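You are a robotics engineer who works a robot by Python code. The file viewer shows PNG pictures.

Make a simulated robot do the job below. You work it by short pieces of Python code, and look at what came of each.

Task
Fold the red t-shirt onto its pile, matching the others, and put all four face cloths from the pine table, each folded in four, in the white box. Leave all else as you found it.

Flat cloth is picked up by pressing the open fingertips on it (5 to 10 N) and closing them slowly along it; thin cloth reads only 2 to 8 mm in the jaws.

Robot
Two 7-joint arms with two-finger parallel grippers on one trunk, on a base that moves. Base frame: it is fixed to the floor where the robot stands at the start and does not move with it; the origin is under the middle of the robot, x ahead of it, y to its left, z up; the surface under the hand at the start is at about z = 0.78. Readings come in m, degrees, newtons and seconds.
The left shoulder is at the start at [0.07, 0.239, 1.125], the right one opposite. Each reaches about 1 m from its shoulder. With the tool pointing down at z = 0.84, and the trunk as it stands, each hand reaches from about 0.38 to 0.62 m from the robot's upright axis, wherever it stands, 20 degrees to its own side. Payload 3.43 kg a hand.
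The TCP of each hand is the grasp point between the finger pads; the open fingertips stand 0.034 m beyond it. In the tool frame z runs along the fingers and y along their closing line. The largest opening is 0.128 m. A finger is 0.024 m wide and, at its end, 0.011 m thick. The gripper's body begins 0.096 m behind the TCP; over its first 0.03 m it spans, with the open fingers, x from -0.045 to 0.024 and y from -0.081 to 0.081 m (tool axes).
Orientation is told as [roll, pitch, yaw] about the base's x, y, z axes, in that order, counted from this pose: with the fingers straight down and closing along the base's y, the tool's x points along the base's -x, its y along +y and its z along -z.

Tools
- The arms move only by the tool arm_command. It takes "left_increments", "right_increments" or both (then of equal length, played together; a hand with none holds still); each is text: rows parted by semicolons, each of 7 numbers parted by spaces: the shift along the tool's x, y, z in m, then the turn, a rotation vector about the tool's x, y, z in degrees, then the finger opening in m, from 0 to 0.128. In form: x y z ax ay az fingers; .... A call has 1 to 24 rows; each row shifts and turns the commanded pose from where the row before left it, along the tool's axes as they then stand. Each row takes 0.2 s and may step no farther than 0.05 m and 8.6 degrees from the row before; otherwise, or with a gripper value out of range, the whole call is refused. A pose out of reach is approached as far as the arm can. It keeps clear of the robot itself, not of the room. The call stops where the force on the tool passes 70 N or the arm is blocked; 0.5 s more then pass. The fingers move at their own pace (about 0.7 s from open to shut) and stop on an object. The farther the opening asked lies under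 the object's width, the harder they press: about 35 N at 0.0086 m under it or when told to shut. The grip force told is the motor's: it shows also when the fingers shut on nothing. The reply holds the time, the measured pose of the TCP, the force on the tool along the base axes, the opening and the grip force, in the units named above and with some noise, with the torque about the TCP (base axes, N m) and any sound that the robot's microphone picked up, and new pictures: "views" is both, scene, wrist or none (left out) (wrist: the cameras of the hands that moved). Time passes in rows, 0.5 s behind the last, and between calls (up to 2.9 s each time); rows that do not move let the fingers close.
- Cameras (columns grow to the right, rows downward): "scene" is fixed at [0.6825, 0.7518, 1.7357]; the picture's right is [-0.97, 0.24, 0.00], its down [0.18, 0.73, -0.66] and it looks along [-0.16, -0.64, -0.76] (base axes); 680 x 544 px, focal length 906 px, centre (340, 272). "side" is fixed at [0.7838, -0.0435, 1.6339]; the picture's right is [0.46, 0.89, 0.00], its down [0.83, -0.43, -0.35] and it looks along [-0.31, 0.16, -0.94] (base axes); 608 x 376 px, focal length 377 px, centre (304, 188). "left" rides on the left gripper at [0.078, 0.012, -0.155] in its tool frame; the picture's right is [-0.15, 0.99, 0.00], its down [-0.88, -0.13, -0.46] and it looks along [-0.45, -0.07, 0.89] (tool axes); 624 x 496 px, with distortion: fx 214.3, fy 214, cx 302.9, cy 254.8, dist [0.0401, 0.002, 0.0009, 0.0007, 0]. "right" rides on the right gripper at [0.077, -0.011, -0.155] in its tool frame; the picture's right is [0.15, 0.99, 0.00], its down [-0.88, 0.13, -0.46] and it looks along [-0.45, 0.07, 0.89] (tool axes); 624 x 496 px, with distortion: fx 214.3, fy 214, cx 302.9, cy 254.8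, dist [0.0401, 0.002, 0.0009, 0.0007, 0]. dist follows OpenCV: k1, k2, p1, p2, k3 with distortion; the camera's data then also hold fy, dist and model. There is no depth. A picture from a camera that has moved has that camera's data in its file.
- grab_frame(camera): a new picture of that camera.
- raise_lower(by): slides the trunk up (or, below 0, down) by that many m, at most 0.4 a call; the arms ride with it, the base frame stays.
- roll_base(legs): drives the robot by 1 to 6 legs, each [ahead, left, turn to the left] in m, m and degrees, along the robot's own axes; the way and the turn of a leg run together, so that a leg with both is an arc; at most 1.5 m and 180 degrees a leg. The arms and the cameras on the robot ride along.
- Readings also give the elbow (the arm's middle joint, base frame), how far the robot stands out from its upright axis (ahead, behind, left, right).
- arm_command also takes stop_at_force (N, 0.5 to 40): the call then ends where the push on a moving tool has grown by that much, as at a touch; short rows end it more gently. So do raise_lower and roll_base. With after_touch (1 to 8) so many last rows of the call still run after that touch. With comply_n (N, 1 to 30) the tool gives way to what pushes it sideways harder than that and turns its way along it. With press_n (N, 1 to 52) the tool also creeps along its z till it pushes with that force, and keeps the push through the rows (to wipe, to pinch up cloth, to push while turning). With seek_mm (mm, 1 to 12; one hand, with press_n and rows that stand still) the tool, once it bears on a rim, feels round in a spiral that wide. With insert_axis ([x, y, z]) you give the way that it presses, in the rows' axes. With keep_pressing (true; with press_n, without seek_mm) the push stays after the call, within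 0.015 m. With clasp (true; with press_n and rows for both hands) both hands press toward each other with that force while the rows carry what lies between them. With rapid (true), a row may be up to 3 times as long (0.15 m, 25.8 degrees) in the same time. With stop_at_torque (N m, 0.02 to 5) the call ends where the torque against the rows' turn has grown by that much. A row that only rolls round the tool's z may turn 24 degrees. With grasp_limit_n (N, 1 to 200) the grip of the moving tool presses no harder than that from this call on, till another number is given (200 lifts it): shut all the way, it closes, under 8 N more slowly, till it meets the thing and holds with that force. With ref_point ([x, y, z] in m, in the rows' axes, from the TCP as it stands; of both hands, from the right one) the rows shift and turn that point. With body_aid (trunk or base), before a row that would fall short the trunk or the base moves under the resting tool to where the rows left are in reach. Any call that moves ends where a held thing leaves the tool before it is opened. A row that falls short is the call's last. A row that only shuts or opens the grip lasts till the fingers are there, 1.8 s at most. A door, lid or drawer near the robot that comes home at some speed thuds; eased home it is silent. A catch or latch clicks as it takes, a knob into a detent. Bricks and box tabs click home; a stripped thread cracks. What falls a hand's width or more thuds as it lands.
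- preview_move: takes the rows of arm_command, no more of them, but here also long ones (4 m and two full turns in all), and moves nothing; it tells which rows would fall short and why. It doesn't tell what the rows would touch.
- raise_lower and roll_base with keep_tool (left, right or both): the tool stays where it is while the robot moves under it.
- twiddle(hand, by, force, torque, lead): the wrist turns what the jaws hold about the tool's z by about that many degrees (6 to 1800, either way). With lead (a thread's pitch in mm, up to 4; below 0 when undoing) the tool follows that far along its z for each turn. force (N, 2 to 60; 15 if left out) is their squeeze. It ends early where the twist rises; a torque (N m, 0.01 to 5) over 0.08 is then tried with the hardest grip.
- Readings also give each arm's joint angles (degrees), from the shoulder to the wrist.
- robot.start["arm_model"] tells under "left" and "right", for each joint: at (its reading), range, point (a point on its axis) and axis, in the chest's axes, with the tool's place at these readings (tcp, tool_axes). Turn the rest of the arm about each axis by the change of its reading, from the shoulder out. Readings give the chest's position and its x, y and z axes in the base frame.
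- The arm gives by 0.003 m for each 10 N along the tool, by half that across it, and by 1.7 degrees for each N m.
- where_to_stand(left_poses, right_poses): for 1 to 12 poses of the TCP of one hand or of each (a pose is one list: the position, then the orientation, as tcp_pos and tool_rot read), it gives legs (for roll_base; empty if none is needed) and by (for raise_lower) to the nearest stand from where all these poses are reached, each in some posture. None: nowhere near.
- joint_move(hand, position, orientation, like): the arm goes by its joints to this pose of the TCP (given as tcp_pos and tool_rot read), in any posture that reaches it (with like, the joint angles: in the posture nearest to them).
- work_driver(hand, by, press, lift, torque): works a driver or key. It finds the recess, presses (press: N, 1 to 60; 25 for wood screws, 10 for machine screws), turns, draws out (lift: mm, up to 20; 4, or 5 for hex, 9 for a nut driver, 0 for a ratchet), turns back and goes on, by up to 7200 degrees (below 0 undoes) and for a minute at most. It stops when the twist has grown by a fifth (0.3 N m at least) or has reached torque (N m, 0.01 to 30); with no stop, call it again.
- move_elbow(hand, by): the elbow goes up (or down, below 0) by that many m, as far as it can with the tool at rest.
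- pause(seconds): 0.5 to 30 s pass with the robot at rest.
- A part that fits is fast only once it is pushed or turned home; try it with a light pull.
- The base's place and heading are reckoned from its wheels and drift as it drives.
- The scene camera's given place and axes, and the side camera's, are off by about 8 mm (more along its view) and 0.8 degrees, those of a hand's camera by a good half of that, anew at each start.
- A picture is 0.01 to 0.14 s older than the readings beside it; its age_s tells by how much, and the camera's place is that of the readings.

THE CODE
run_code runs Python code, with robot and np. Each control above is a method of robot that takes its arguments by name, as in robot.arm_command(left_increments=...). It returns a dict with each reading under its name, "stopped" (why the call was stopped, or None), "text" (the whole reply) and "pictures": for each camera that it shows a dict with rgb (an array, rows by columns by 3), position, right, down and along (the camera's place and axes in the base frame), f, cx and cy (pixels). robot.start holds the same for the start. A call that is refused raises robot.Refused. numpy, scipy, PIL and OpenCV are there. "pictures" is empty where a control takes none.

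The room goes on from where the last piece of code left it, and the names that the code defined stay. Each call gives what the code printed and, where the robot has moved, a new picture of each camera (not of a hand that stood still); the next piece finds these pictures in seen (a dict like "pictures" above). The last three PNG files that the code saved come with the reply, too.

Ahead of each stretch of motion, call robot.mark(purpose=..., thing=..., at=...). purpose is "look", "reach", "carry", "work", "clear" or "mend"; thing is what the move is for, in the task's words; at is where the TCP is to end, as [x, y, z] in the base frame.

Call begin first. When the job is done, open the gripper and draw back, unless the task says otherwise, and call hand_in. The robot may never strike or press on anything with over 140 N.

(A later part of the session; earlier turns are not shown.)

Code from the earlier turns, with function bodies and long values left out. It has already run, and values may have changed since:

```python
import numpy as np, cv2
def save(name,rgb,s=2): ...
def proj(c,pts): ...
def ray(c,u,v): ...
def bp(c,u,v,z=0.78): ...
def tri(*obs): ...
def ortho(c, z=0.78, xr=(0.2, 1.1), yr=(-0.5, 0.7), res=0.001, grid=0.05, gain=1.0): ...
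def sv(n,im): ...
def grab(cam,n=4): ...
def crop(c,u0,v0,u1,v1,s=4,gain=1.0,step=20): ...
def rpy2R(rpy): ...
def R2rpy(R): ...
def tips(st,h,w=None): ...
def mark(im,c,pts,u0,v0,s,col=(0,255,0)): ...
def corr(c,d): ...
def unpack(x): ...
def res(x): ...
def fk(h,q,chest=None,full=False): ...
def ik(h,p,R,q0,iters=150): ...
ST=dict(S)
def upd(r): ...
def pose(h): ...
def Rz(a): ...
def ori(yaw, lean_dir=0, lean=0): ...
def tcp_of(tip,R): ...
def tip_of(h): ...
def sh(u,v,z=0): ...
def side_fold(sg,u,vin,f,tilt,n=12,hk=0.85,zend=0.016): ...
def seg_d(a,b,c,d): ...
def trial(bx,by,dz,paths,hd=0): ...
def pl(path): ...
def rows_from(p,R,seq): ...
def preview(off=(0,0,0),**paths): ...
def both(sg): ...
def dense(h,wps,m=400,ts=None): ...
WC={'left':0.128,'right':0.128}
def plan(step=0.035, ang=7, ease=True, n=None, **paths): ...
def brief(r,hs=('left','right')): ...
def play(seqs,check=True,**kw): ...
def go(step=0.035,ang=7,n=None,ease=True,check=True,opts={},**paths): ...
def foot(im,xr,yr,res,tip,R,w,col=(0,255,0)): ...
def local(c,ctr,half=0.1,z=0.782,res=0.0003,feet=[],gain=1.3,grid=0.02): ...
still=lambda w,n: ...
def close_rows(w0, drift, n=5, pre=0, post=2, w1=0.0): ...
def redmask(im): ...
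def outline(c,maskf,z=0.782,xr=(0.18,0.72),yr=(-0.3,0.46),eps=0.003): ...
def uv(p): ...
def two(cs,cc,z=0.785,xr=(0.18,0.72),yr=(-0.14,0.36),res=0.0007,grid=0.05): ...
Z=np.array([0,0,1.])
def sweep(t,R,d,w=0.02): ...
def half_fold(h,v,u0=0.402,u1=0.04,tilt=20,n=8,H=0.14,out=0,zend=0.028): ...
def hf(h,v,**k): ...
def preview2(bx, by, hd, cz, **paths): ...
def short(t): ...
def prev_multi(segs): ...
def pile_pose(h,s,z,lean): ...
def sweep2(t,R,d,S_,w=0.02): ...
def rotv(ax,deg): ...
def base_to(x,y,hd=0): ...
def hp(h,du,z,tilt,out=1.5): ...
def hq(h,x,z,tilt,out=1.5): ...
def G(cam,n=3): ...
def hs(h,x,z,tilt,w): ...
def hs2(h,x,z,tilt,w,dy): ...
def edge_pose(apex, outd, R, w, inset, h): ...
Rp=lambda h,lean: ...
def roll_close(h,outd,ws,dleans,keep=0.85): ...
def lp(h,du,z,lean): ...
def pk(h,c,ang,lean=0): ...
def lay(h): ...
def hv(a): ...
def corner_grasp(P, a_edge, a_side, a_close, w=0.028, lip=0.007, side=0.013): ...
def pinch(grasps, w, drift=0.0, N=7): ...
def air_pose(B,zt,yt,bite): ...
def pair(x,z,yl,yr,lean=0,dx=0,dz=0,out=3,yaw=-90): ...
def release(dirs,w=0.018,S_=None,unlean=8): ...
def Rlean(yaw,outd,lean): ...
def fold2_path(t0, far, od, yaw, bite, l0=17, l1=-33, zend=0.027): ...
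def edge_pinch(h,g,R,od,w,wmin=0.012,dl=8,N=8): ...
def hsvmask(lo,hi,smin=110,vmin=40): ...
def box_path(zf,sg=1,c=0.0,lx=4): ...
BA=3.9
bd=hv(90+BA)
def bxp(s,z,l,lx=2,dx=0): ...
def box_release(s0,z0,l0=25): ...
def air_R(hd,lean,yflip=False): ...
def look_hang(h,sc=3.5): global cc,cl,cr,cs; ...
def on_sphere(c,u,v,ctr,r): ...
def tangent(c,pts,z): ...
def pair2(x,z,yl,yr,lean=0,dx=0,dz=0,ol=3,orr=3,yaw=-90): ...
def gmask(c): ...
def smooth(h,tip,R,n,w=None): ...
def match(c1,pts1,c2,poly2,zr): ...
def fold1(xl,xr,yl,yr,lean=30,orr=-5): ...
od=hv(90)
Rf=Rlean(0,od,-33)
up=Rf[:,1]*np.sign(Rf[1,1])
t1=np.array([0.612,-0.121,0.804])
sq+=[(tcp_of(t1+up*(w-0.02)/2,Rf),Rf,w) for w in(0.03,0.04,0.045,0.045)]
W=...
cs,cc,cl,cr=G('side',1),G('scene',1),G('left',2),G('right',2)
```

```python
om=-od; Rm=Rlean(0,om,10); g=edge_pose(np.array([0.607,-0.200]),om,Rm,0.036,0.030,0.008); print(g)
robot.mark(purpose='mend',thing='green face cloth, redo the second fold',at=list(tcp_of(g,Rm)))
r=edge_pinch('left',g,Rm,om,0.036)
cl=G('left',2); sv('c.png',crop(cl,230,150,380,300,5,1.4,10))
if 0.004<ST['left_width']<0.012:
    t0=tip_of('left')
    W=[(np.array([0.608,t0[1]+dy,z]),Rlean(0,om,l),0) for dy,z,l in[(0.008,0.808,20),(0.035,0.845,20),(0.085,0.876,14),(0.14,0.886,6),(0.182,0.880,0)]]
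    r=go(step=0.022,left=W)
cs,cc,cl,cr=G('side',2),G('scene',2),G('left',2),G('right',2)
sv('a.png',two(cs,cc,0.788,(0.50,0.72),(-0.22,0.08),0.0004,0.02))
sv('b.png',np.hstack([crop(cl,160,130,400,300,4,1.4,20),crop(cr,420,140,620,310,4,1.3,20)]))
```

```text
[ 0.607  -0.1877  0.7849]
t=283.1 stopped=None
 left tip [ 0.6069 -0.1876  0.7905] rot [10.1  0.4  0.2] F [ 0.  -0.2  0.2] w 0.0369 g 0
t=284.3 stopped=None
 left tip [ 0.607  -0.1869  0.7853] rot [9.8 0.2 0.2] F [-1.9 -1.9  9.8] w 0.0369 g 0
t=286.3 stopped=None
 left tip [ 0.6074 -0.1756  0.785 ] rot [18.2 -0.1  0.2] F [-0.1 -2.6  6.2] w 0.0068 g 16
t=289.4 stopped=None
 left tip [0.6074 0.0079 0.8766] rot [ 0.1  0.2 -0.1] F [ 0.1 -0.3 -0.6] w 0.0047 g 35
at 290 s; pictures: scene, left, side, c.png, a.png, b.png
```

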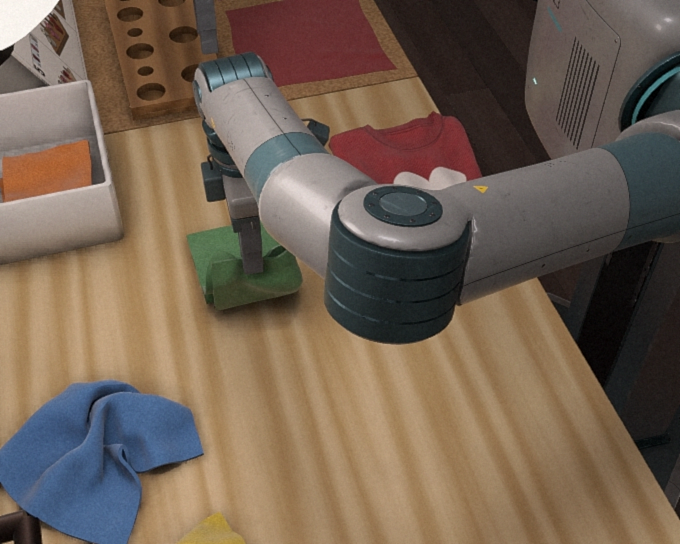

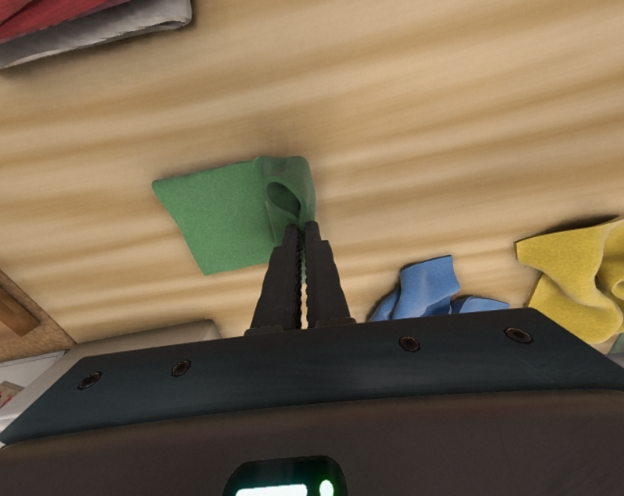

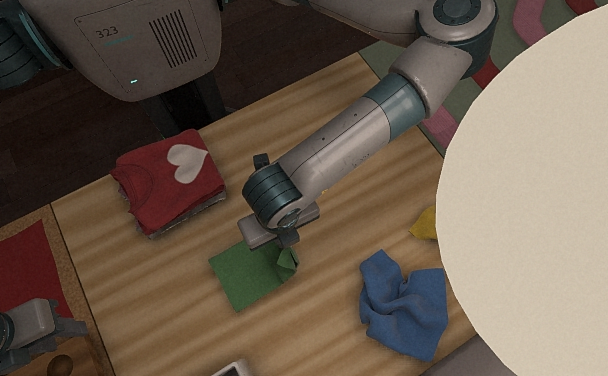

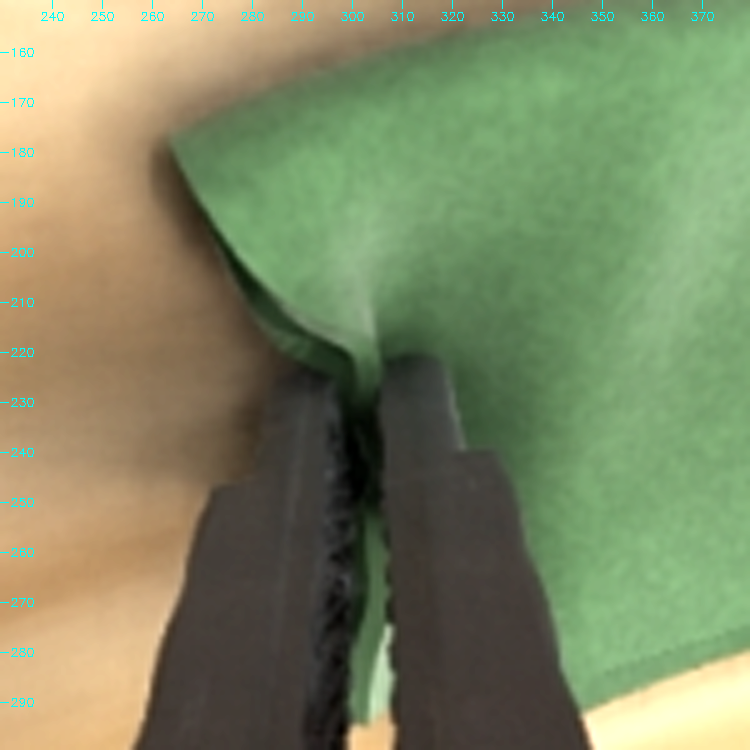

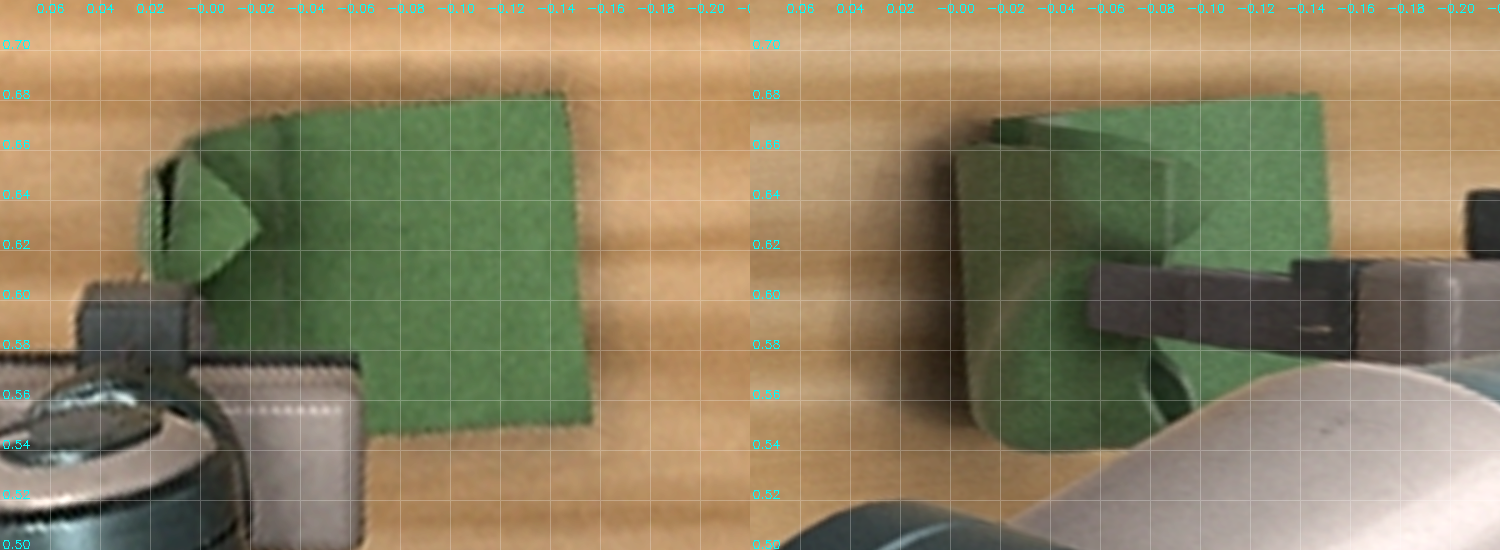

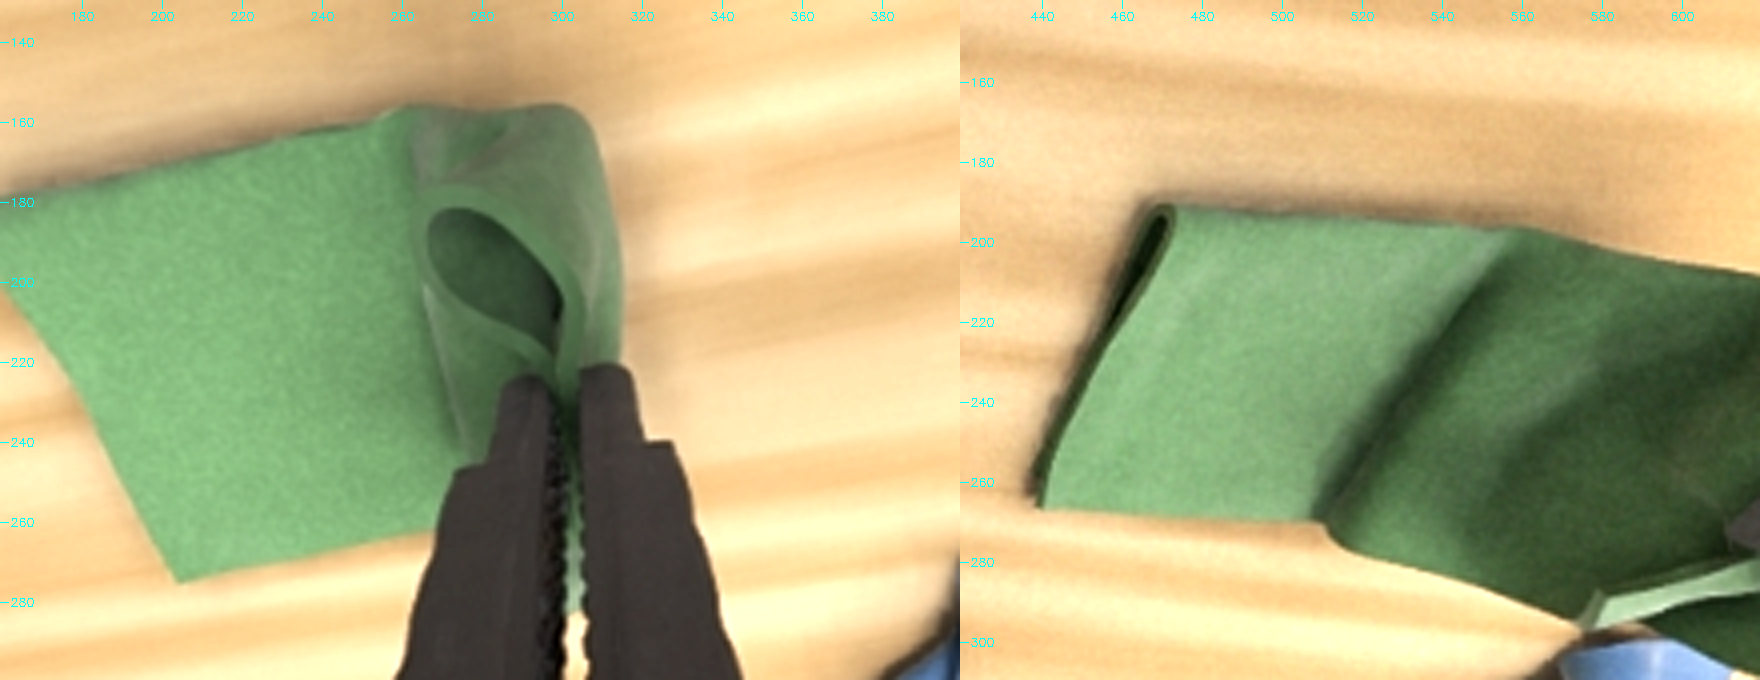

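```python
def release2(h,d,w=0.034,n0=3):
    # open with the leading (lower) finger staying put, then sweep toward d while standing the hand up
    t=tip_of(h); R=pose(h)[1]; up=R[:,1]*np.sign(R[:,1]@-d); w0=ST[h+'_width']; ax=np.cross(Z,d); sq=[]
    for f in(0.35,0.7,1.0,1.0):
        ww=w0+(w-w0)*f; sq.append((tcp_of(t+up*(ww-w0)/2*0.8+Z*0.002*f,R),R,ww))
    t1=t+up*(w-w0)/2*0.8+Z*0.002
    for a,b,u in[(0.006,0.001,1),(0.017,0.001,4),(0.031,0.001,8),(0.045,0.002,12),(0.057,0.008,15),(0.066,0.022,18),(0.070,0.04,20)]:
        R2=rotv(ax,-u)@R; sq.append((tcp_of(t1+d*a+Z*b,R2),R2,w))
    return sq
ya=4.5; om=hv(-90+ya)
W=[(np.array(p),Rlean(y_,om,l),0) for p,y_,l in[((0.609,-0.035,0.877),2,9),((0.611,-0.08,0.855),3.5,20),((0.6125,-0.11,0.825),ya,29),((0.613,-0.121,0.804),ya,33)]]
robot.mark(purpose='work',thing='green face cloth, second fold',at=list(tcp_of(W[-1][0],W[-1][1])))
r=go(step=0.022,left=W)
cs=G('side',1); sv('c.png',ortho(cs,0.795,(0.50,0.72),(-0.22,0.08),0.0004,0.02,1.6))
robot.mark(purpose='clear',thing='green face cloth',at=list(pose('left')[0]+om*0.06+Z*0.045))
r=play({'left':release2('left',om)})
cs,cc,cl,cr=G('side',2),G('scene',2),G('left',2),G('right',2)
sv('a.png',two(cs,cc,0.795,(0.50,0.72),(-0.22,0.08),0.0004,0.02))
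sv('b.png',np.hstack([crop(cl,260,110,480,280,4,1.4,20),crop(cr,420,140,620,310,4,1.3,20)]))
```

```text
t=292.5 stopped=None
 left tip [ 0.6136 -0.1213  0.8042] rot [32.6 -0.2  4.5] F [-0.3  0.5  0.6] w 0.0047 g 34
t=295.3 stopped=None
 left tip [ 0.6184 -0.1812  0.8526] rot [12.6 -0.2  4.7] F [-0.1 -0.1 -0.6] w 0.0335 g 0
at 295 s; pictures: scene, left, side, c.png, a.png, b.png
```

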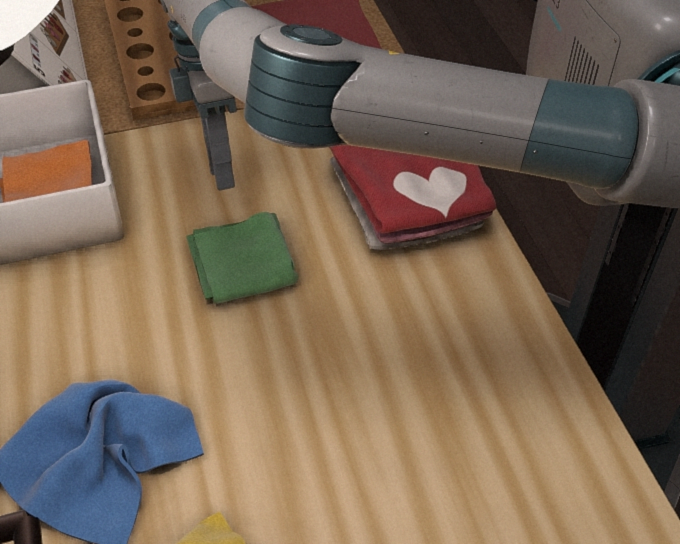

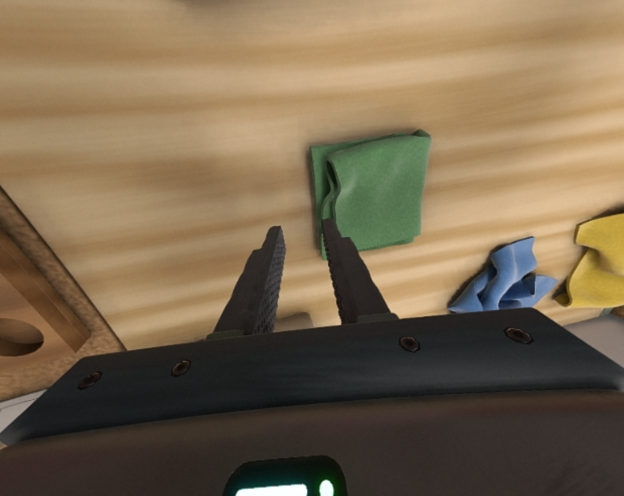

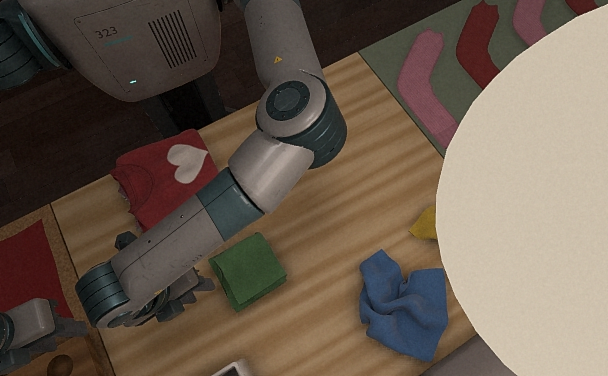

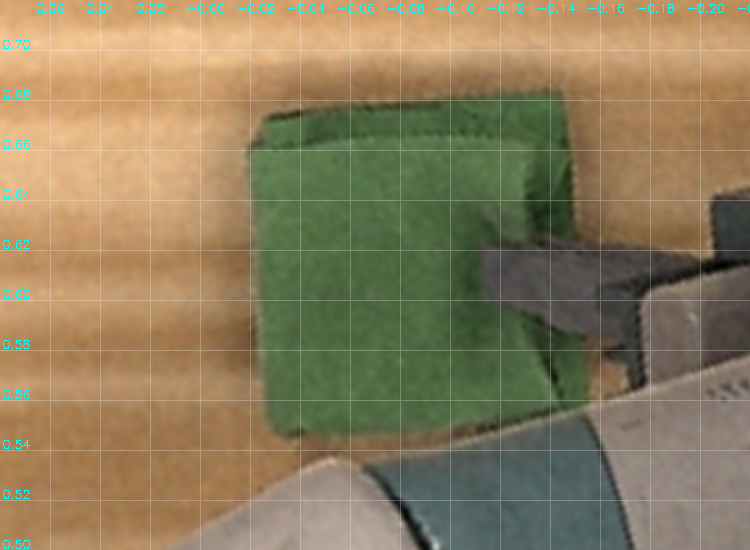

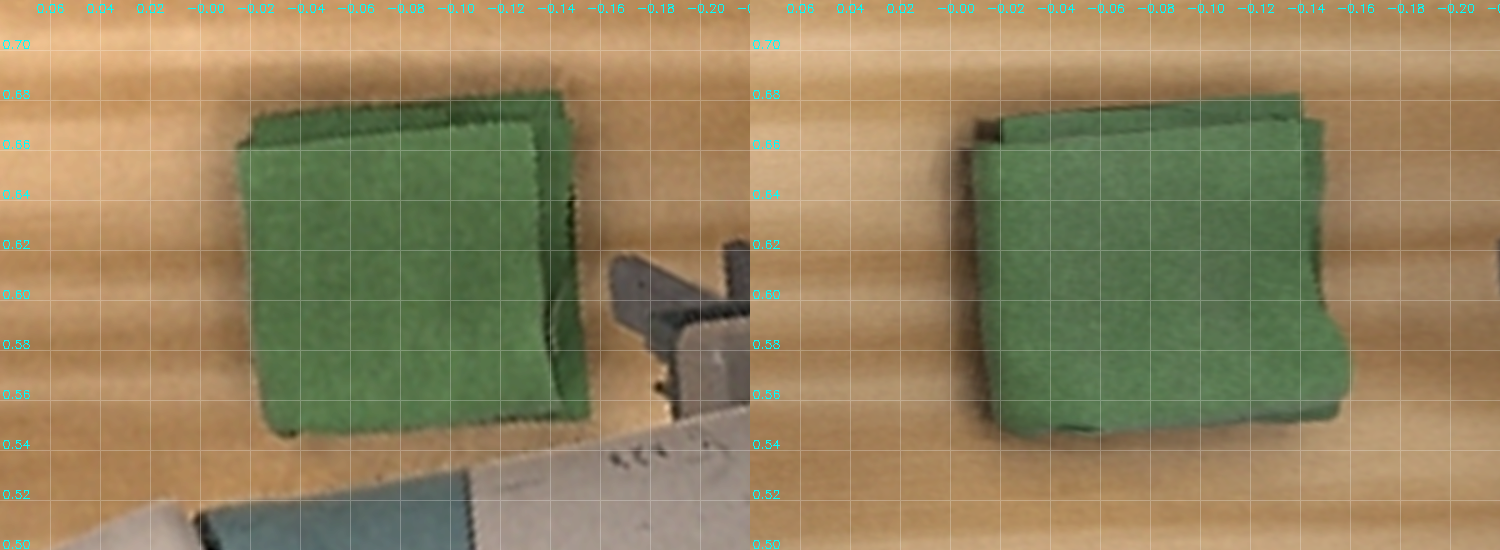

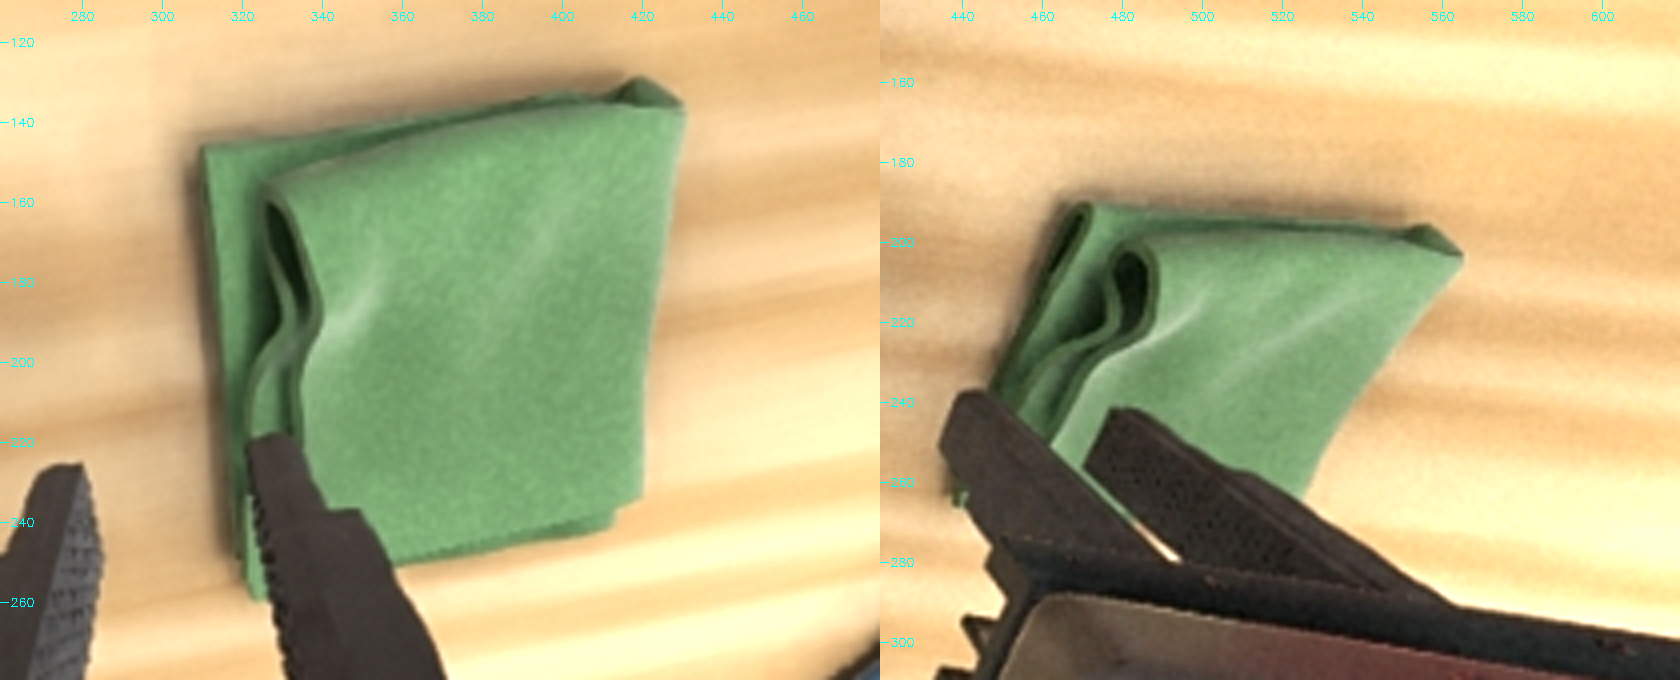

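```python
cs,cc=G('side',4),G('scene',4)
sv('a.png',two(cs,cc,0.785,(0.64,1.0),(0.05,0.50),0.0006,0.02))
sv('b.png',crop(cc,0,365,260,544,5,1.3,20))
```

```text
at 295 s; pictures: a.png, b.png
```

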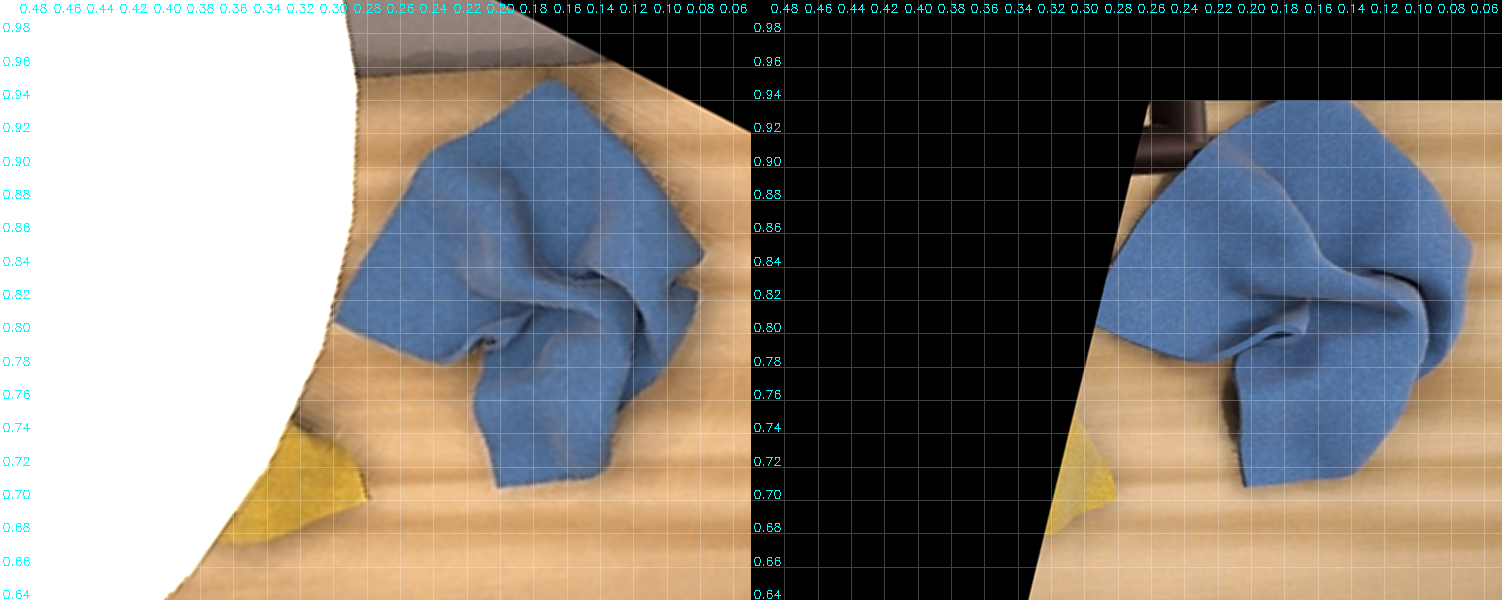

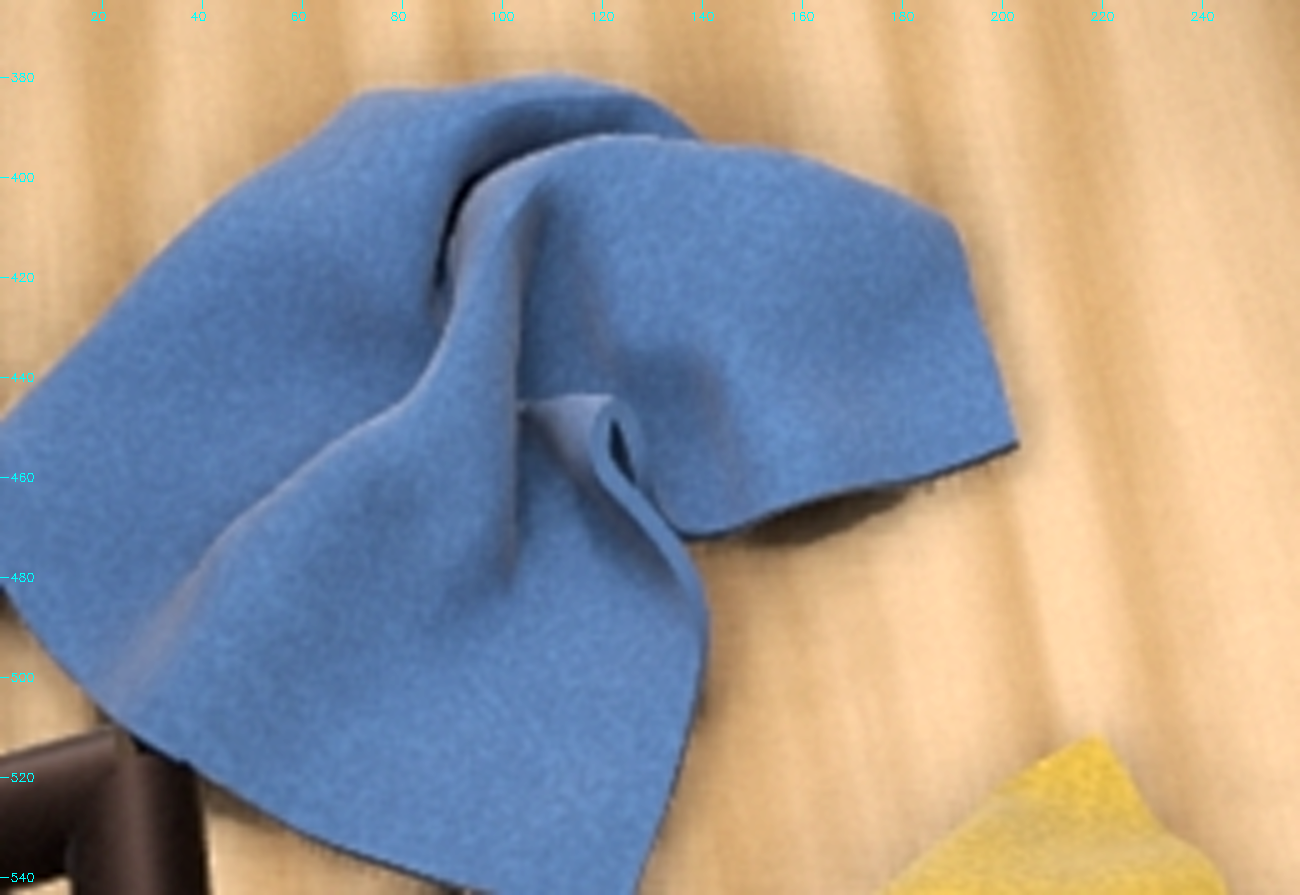

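```python
ya=4.5; od=hv(90+ya); Rp=Rlean(ya,od,17); gp=edge_pose(np.array([0.607,-0.019]),od,Rp,0.042,0.033,0.015); print(gp)
WC['left']=0.034; WC['right']=0.042
robot.mark(purpose='reach',thing='folded green face cloth',at=list(tcp_of(gp,Rp)))
r=go(step=0.04,left=[(np.array([0.625,-0.03,0.89]),ori(-20),0.034),(np.array([0.645,0.15,0.905]),ori(-55,180,4),0.034),(np.array([0.665,0.30,0.90]),ori(-86,184,10),0.034)],
   right=[(np.array([0.60,-0.345,0.925]),ori(0),0.042),(np.array([0.603,-0.17,0.89]),Rlean(2,od,7),0.042),(gp+np.array([0,0.008,0.05]),Rp,0.042)])
cs,cc,cl,cr=G('side',2),G('scene',2),G('left',3),G('right',2)
sv('a.png',local(cr,(0.607,-0.06),0.1,0.795,0.0003,feet=[(gp,Rp,0.042)]))
sv('b.png',ortho(cl,0.785,(0.62,0.96),(0.15,0.52),0.0004,0.02,1.2))
```

```text
[ 0.608  -0.0319  0.7889]
t=299.9 stopped=None
 left tip [0.6655 0.2999 0.9005] rot [  9.8   0.4 -86. ] F [-0.3 -0.4 -0.4] w 0.0335 g 0
 right tip [ 0.6066 -0.0229  0.8395] rot [-16.7   0.2   4.8] F [-0.5 -1.8 -0.1] w 0.0419 g 0
at 300 s; pictures: scene, right, left, side, a.png, b.png
```

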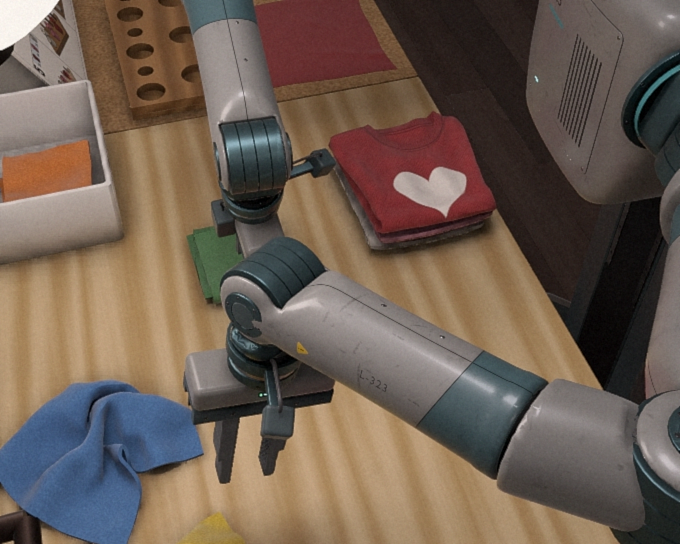

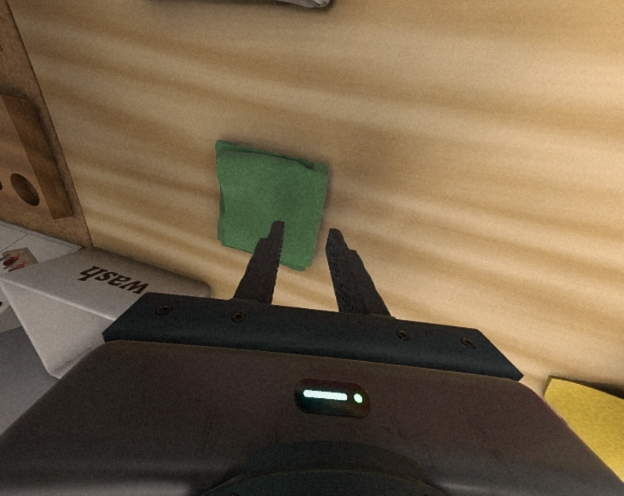

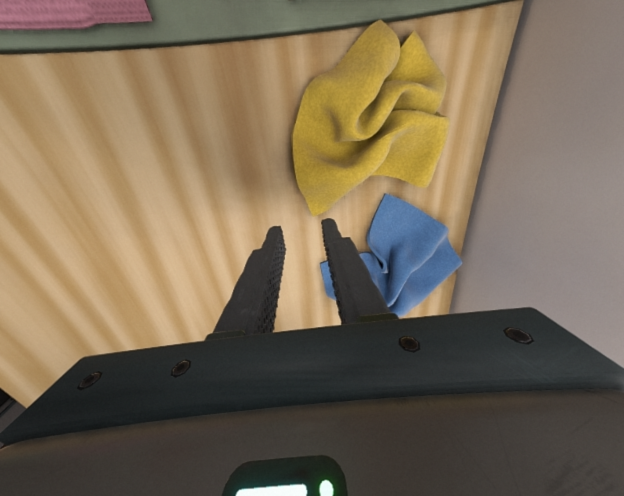

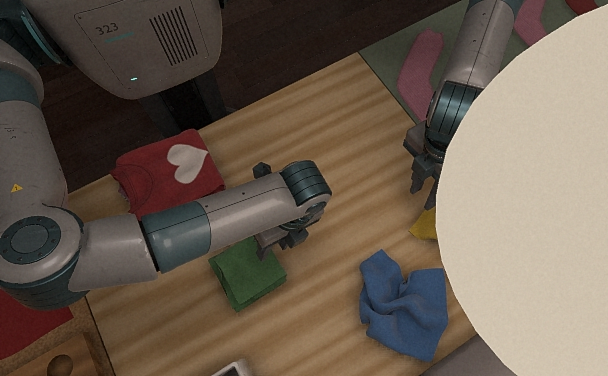

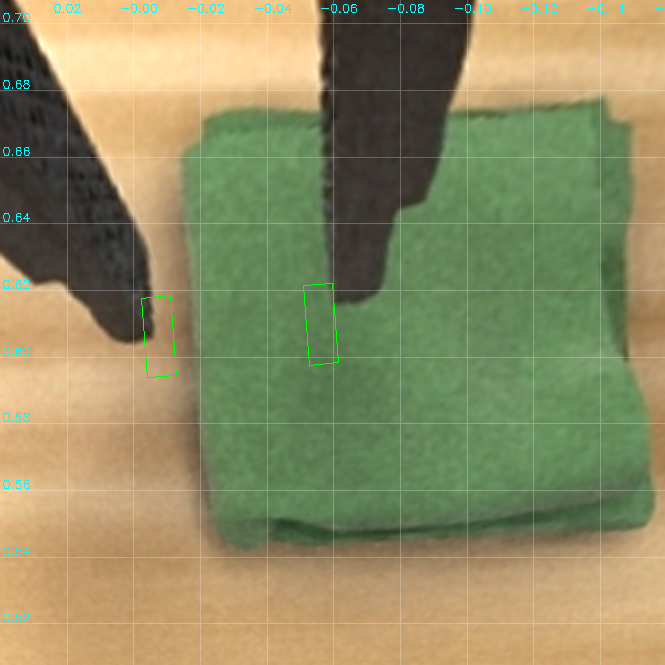

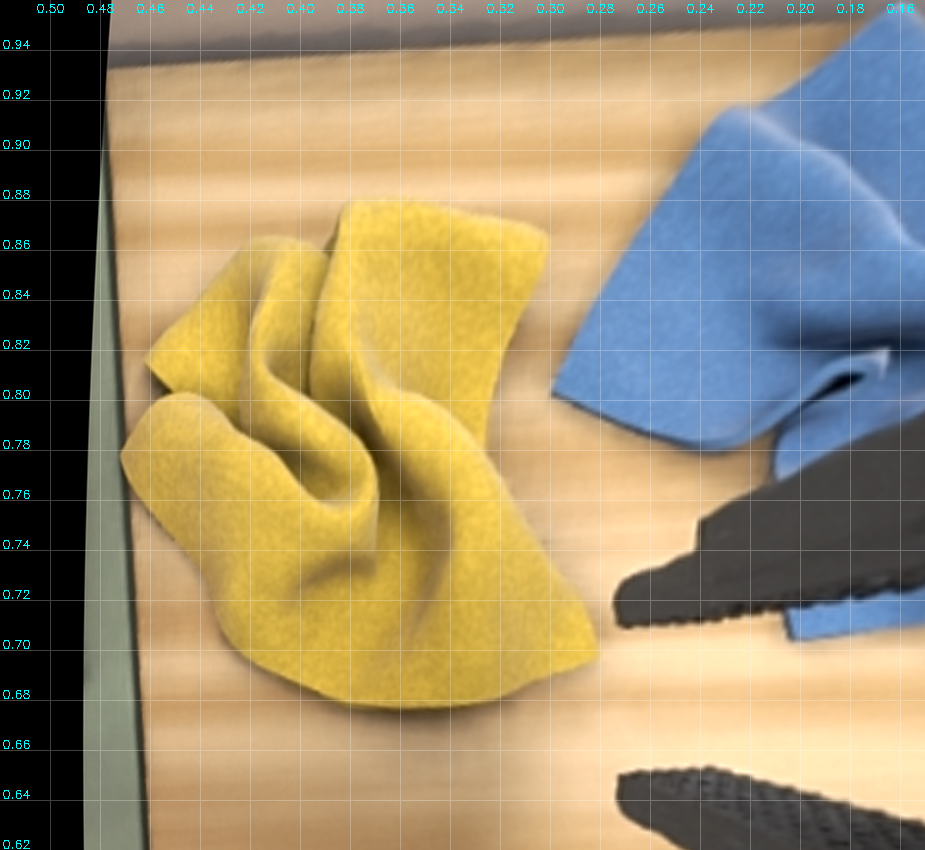

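```python
YEL=cl
gp=edge_pose(np.array([0.607,-0.018]),od,Rp,0.042,0.033,0.015)
r=edge_pinch('right',gp,Rp,od,0.042,wmin=0.017,dl=10)
cr=G('right',2); sv('c.png',crop(cr,200,130,380,300,5,1.4,20))
t0=tip_of('right')
if ST['right_width']>0.007:
    robot.mark(purpose='carry',thing='folded green face cloth to the white box',at=list(tcp_of(*bxp(-0.022,1.02,10,6)[:2])))
    r=go(step=0.03,right=[(t0+np.array([0,-0.012,0.05]),Rlean(ya,od,22),0),(t0+np.array([0.01,-0.05,0.13]),Rlean(ya,od,12),0),(np.array([0.66,-0.135,1.0]),Rlean(ya,od,8),0)])
cs,cc,cr=G('side',1),G('scene',1),G('right',1)
```

```text
t=301.1 stopped=None
 right tip [ 0.6079 -0.0316  0.7947] rot [-17.5   0.    4.3] F [-0.2 -1.4  0.7] w 0.0419 g 0
t=302.4 stopped=None
 right tip [ 0.6079 -0.0328  0.7894] rot [-17.   -0.1   4.4] F [-1.4  0.4 10.5] w 0.0417 g 0
t=304.4 stopped=None
 right tip [ 0.6095 -0.0459  0.7906] rot [-27.4  -0.4   4.2] F [-0.7 -1.1  9.4] w 0.0086 g 33
t=306.9 stopped=None
 right tip [ 0.6609 -0.1364  0.9961] rot [-8.1  0.4  4.7] F [-0.2 -0.9 -0.2] w 0.0083 g 31
at 307 s; pictures: scene, right, side, c.png
```

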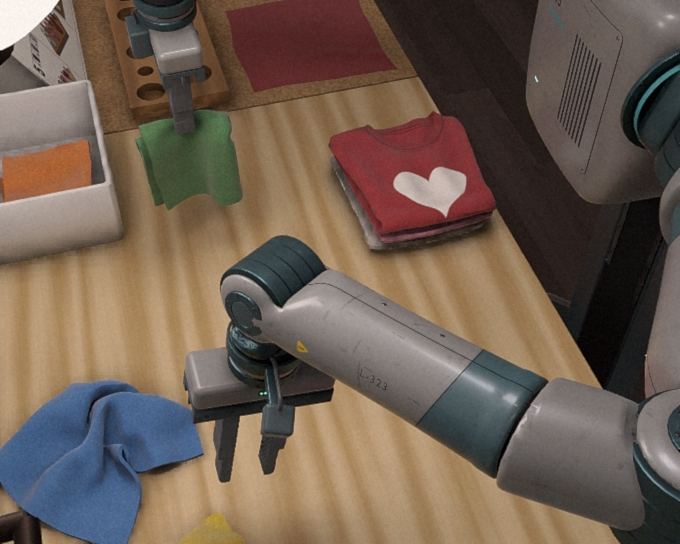

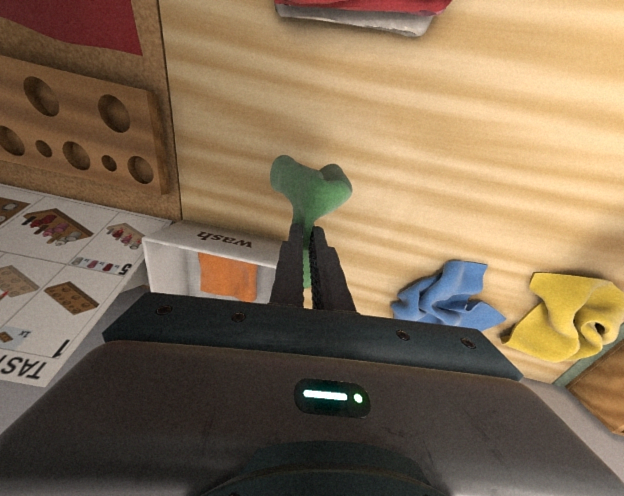

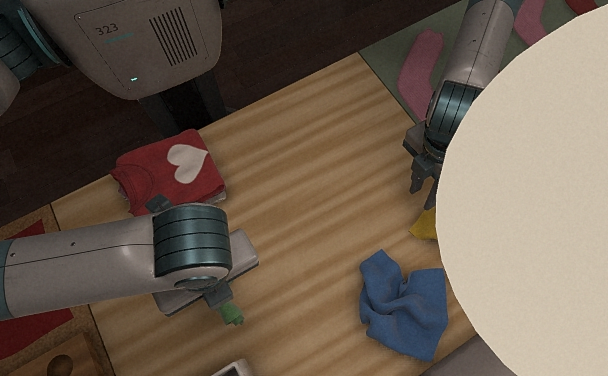

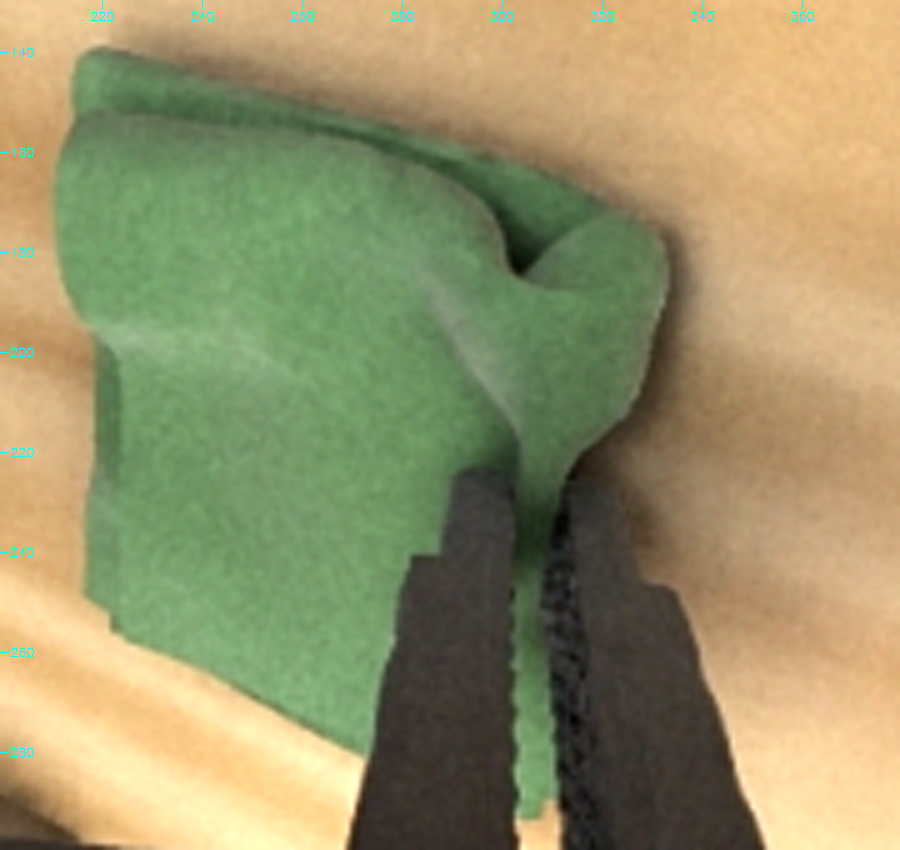

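```python
cs,cc,cr=G('side',2),G('scene',2),G('right',2)
sv('a.png',np.hstack([crop(cc,120,90,260,230,6,1.4,10),crop(cr,250,130,390,270,6,1.4,10)]))
sv('b.png',crop(cs,195,275,275,345,10,1.8,10))
t=tip_of('right'); print(t)
for uv in[(239,203),(168,210),(156,204)]:
    print(uv,[bp(cc,*uv,z).round(3) for z in(0.89,0.90)])
```

```text
[ 0.6609 -0.1364  0.9961]
(239, 203) [array([ 0.608, -0.09 ,  0.89 ]), array([ 0.608, -0.08 ,  0.9  ])]
(168, 210) [array([ 0.699, -0.099,  0.89 ]), array([ 0.699, -0.089,  0.9  ])]
(156, 204) [array([ 0.713, -0.114,  0.89 ]), array([ 0.713, -0.103,  0.9  ])]
at 310 s; pictures: a.png, b.png
```

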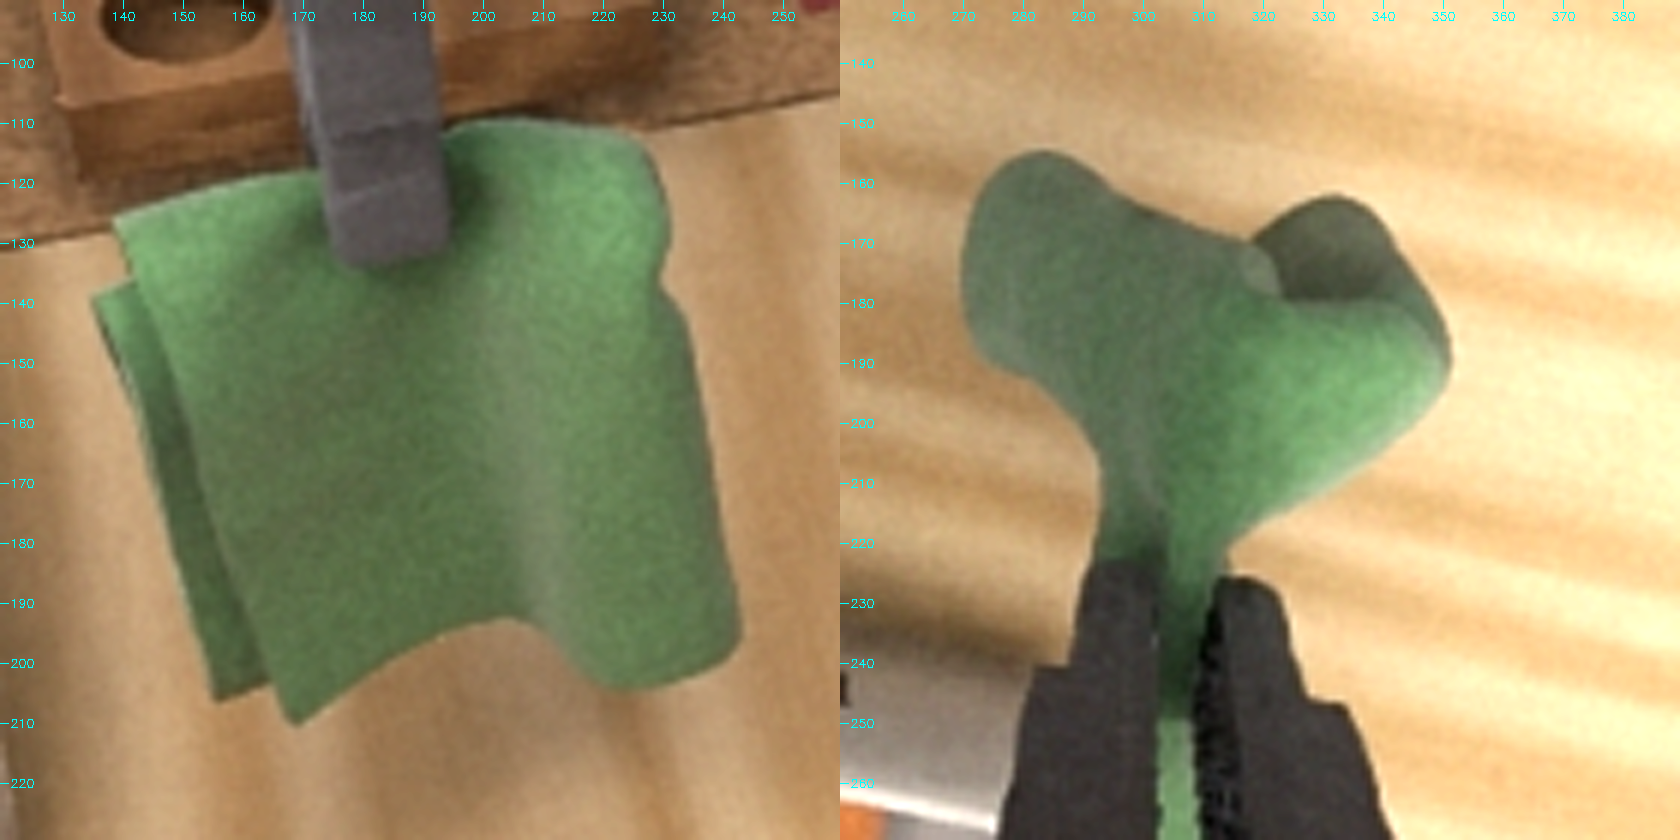

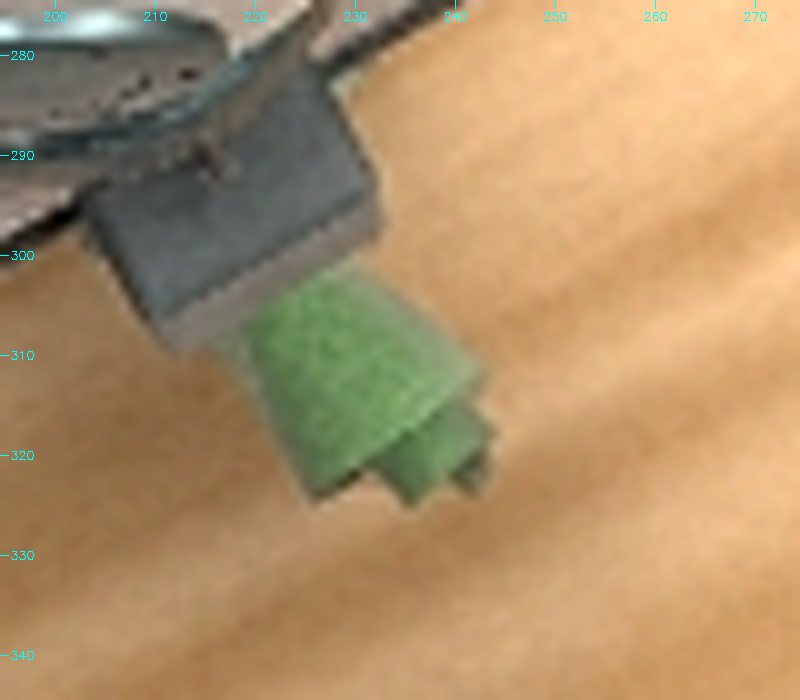

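```python
ob=hv(184); Rb=Rlean(-86,ob,10); gb=edge_pose(np.array([0.708,0.189]),ob,Rb,0.036,0.029,0.005); print(gb)
Rw=[(np.array([0.78,-0.235,1.025]),rotv([0,1,0],-5)@Rlean(BA,bd,9),0),bxp(-0.025,1.015,13,6),bxp(-0.048,0.965,18,4),bxp(-0.055,0.93,21,3)]
t0=tip_of('left'); t1=gb+np.array([-0.004,0,0.04])
Lw=[(t0+(t1-t0)*np.array([f,f,f*f]),Rb,0.036) for f in(0.3,0.65,0.9,1)]
r=go(step=0.028,right=Rw,left=Lw)
cs,cc,cl,cr=G('side',2),G('scene',2),G('left',3),G('right',2)
sv('a.png',np.hstack([crop(cc,0,60,170,270,4,1.4,20),crop(cr,190,110,400,320,4,1.4,20)]))
sv('b.png',local(cl,(0.72,0.19),0.07,0.784,0.0002,feet=[(gb,Rb,0.036)]))
```

```text
[0.7192 0.1898 0.7819]
t=313.3 stopped=None
 right tip [ 0.8704 -0.338   0.9299] rot [-20.7  -3.1   4. ] F [-0.4 -2.3  0.2] w 0.0081 g 31
 left tip [0.7154 0.1893 0.8224] rot [  9.9  -0.1 -85.9] F [-0.1  0.7  0.3] w 0.0366 g 0
at 313 s; pictures: scene, right, left, side, a.png, b.png
```

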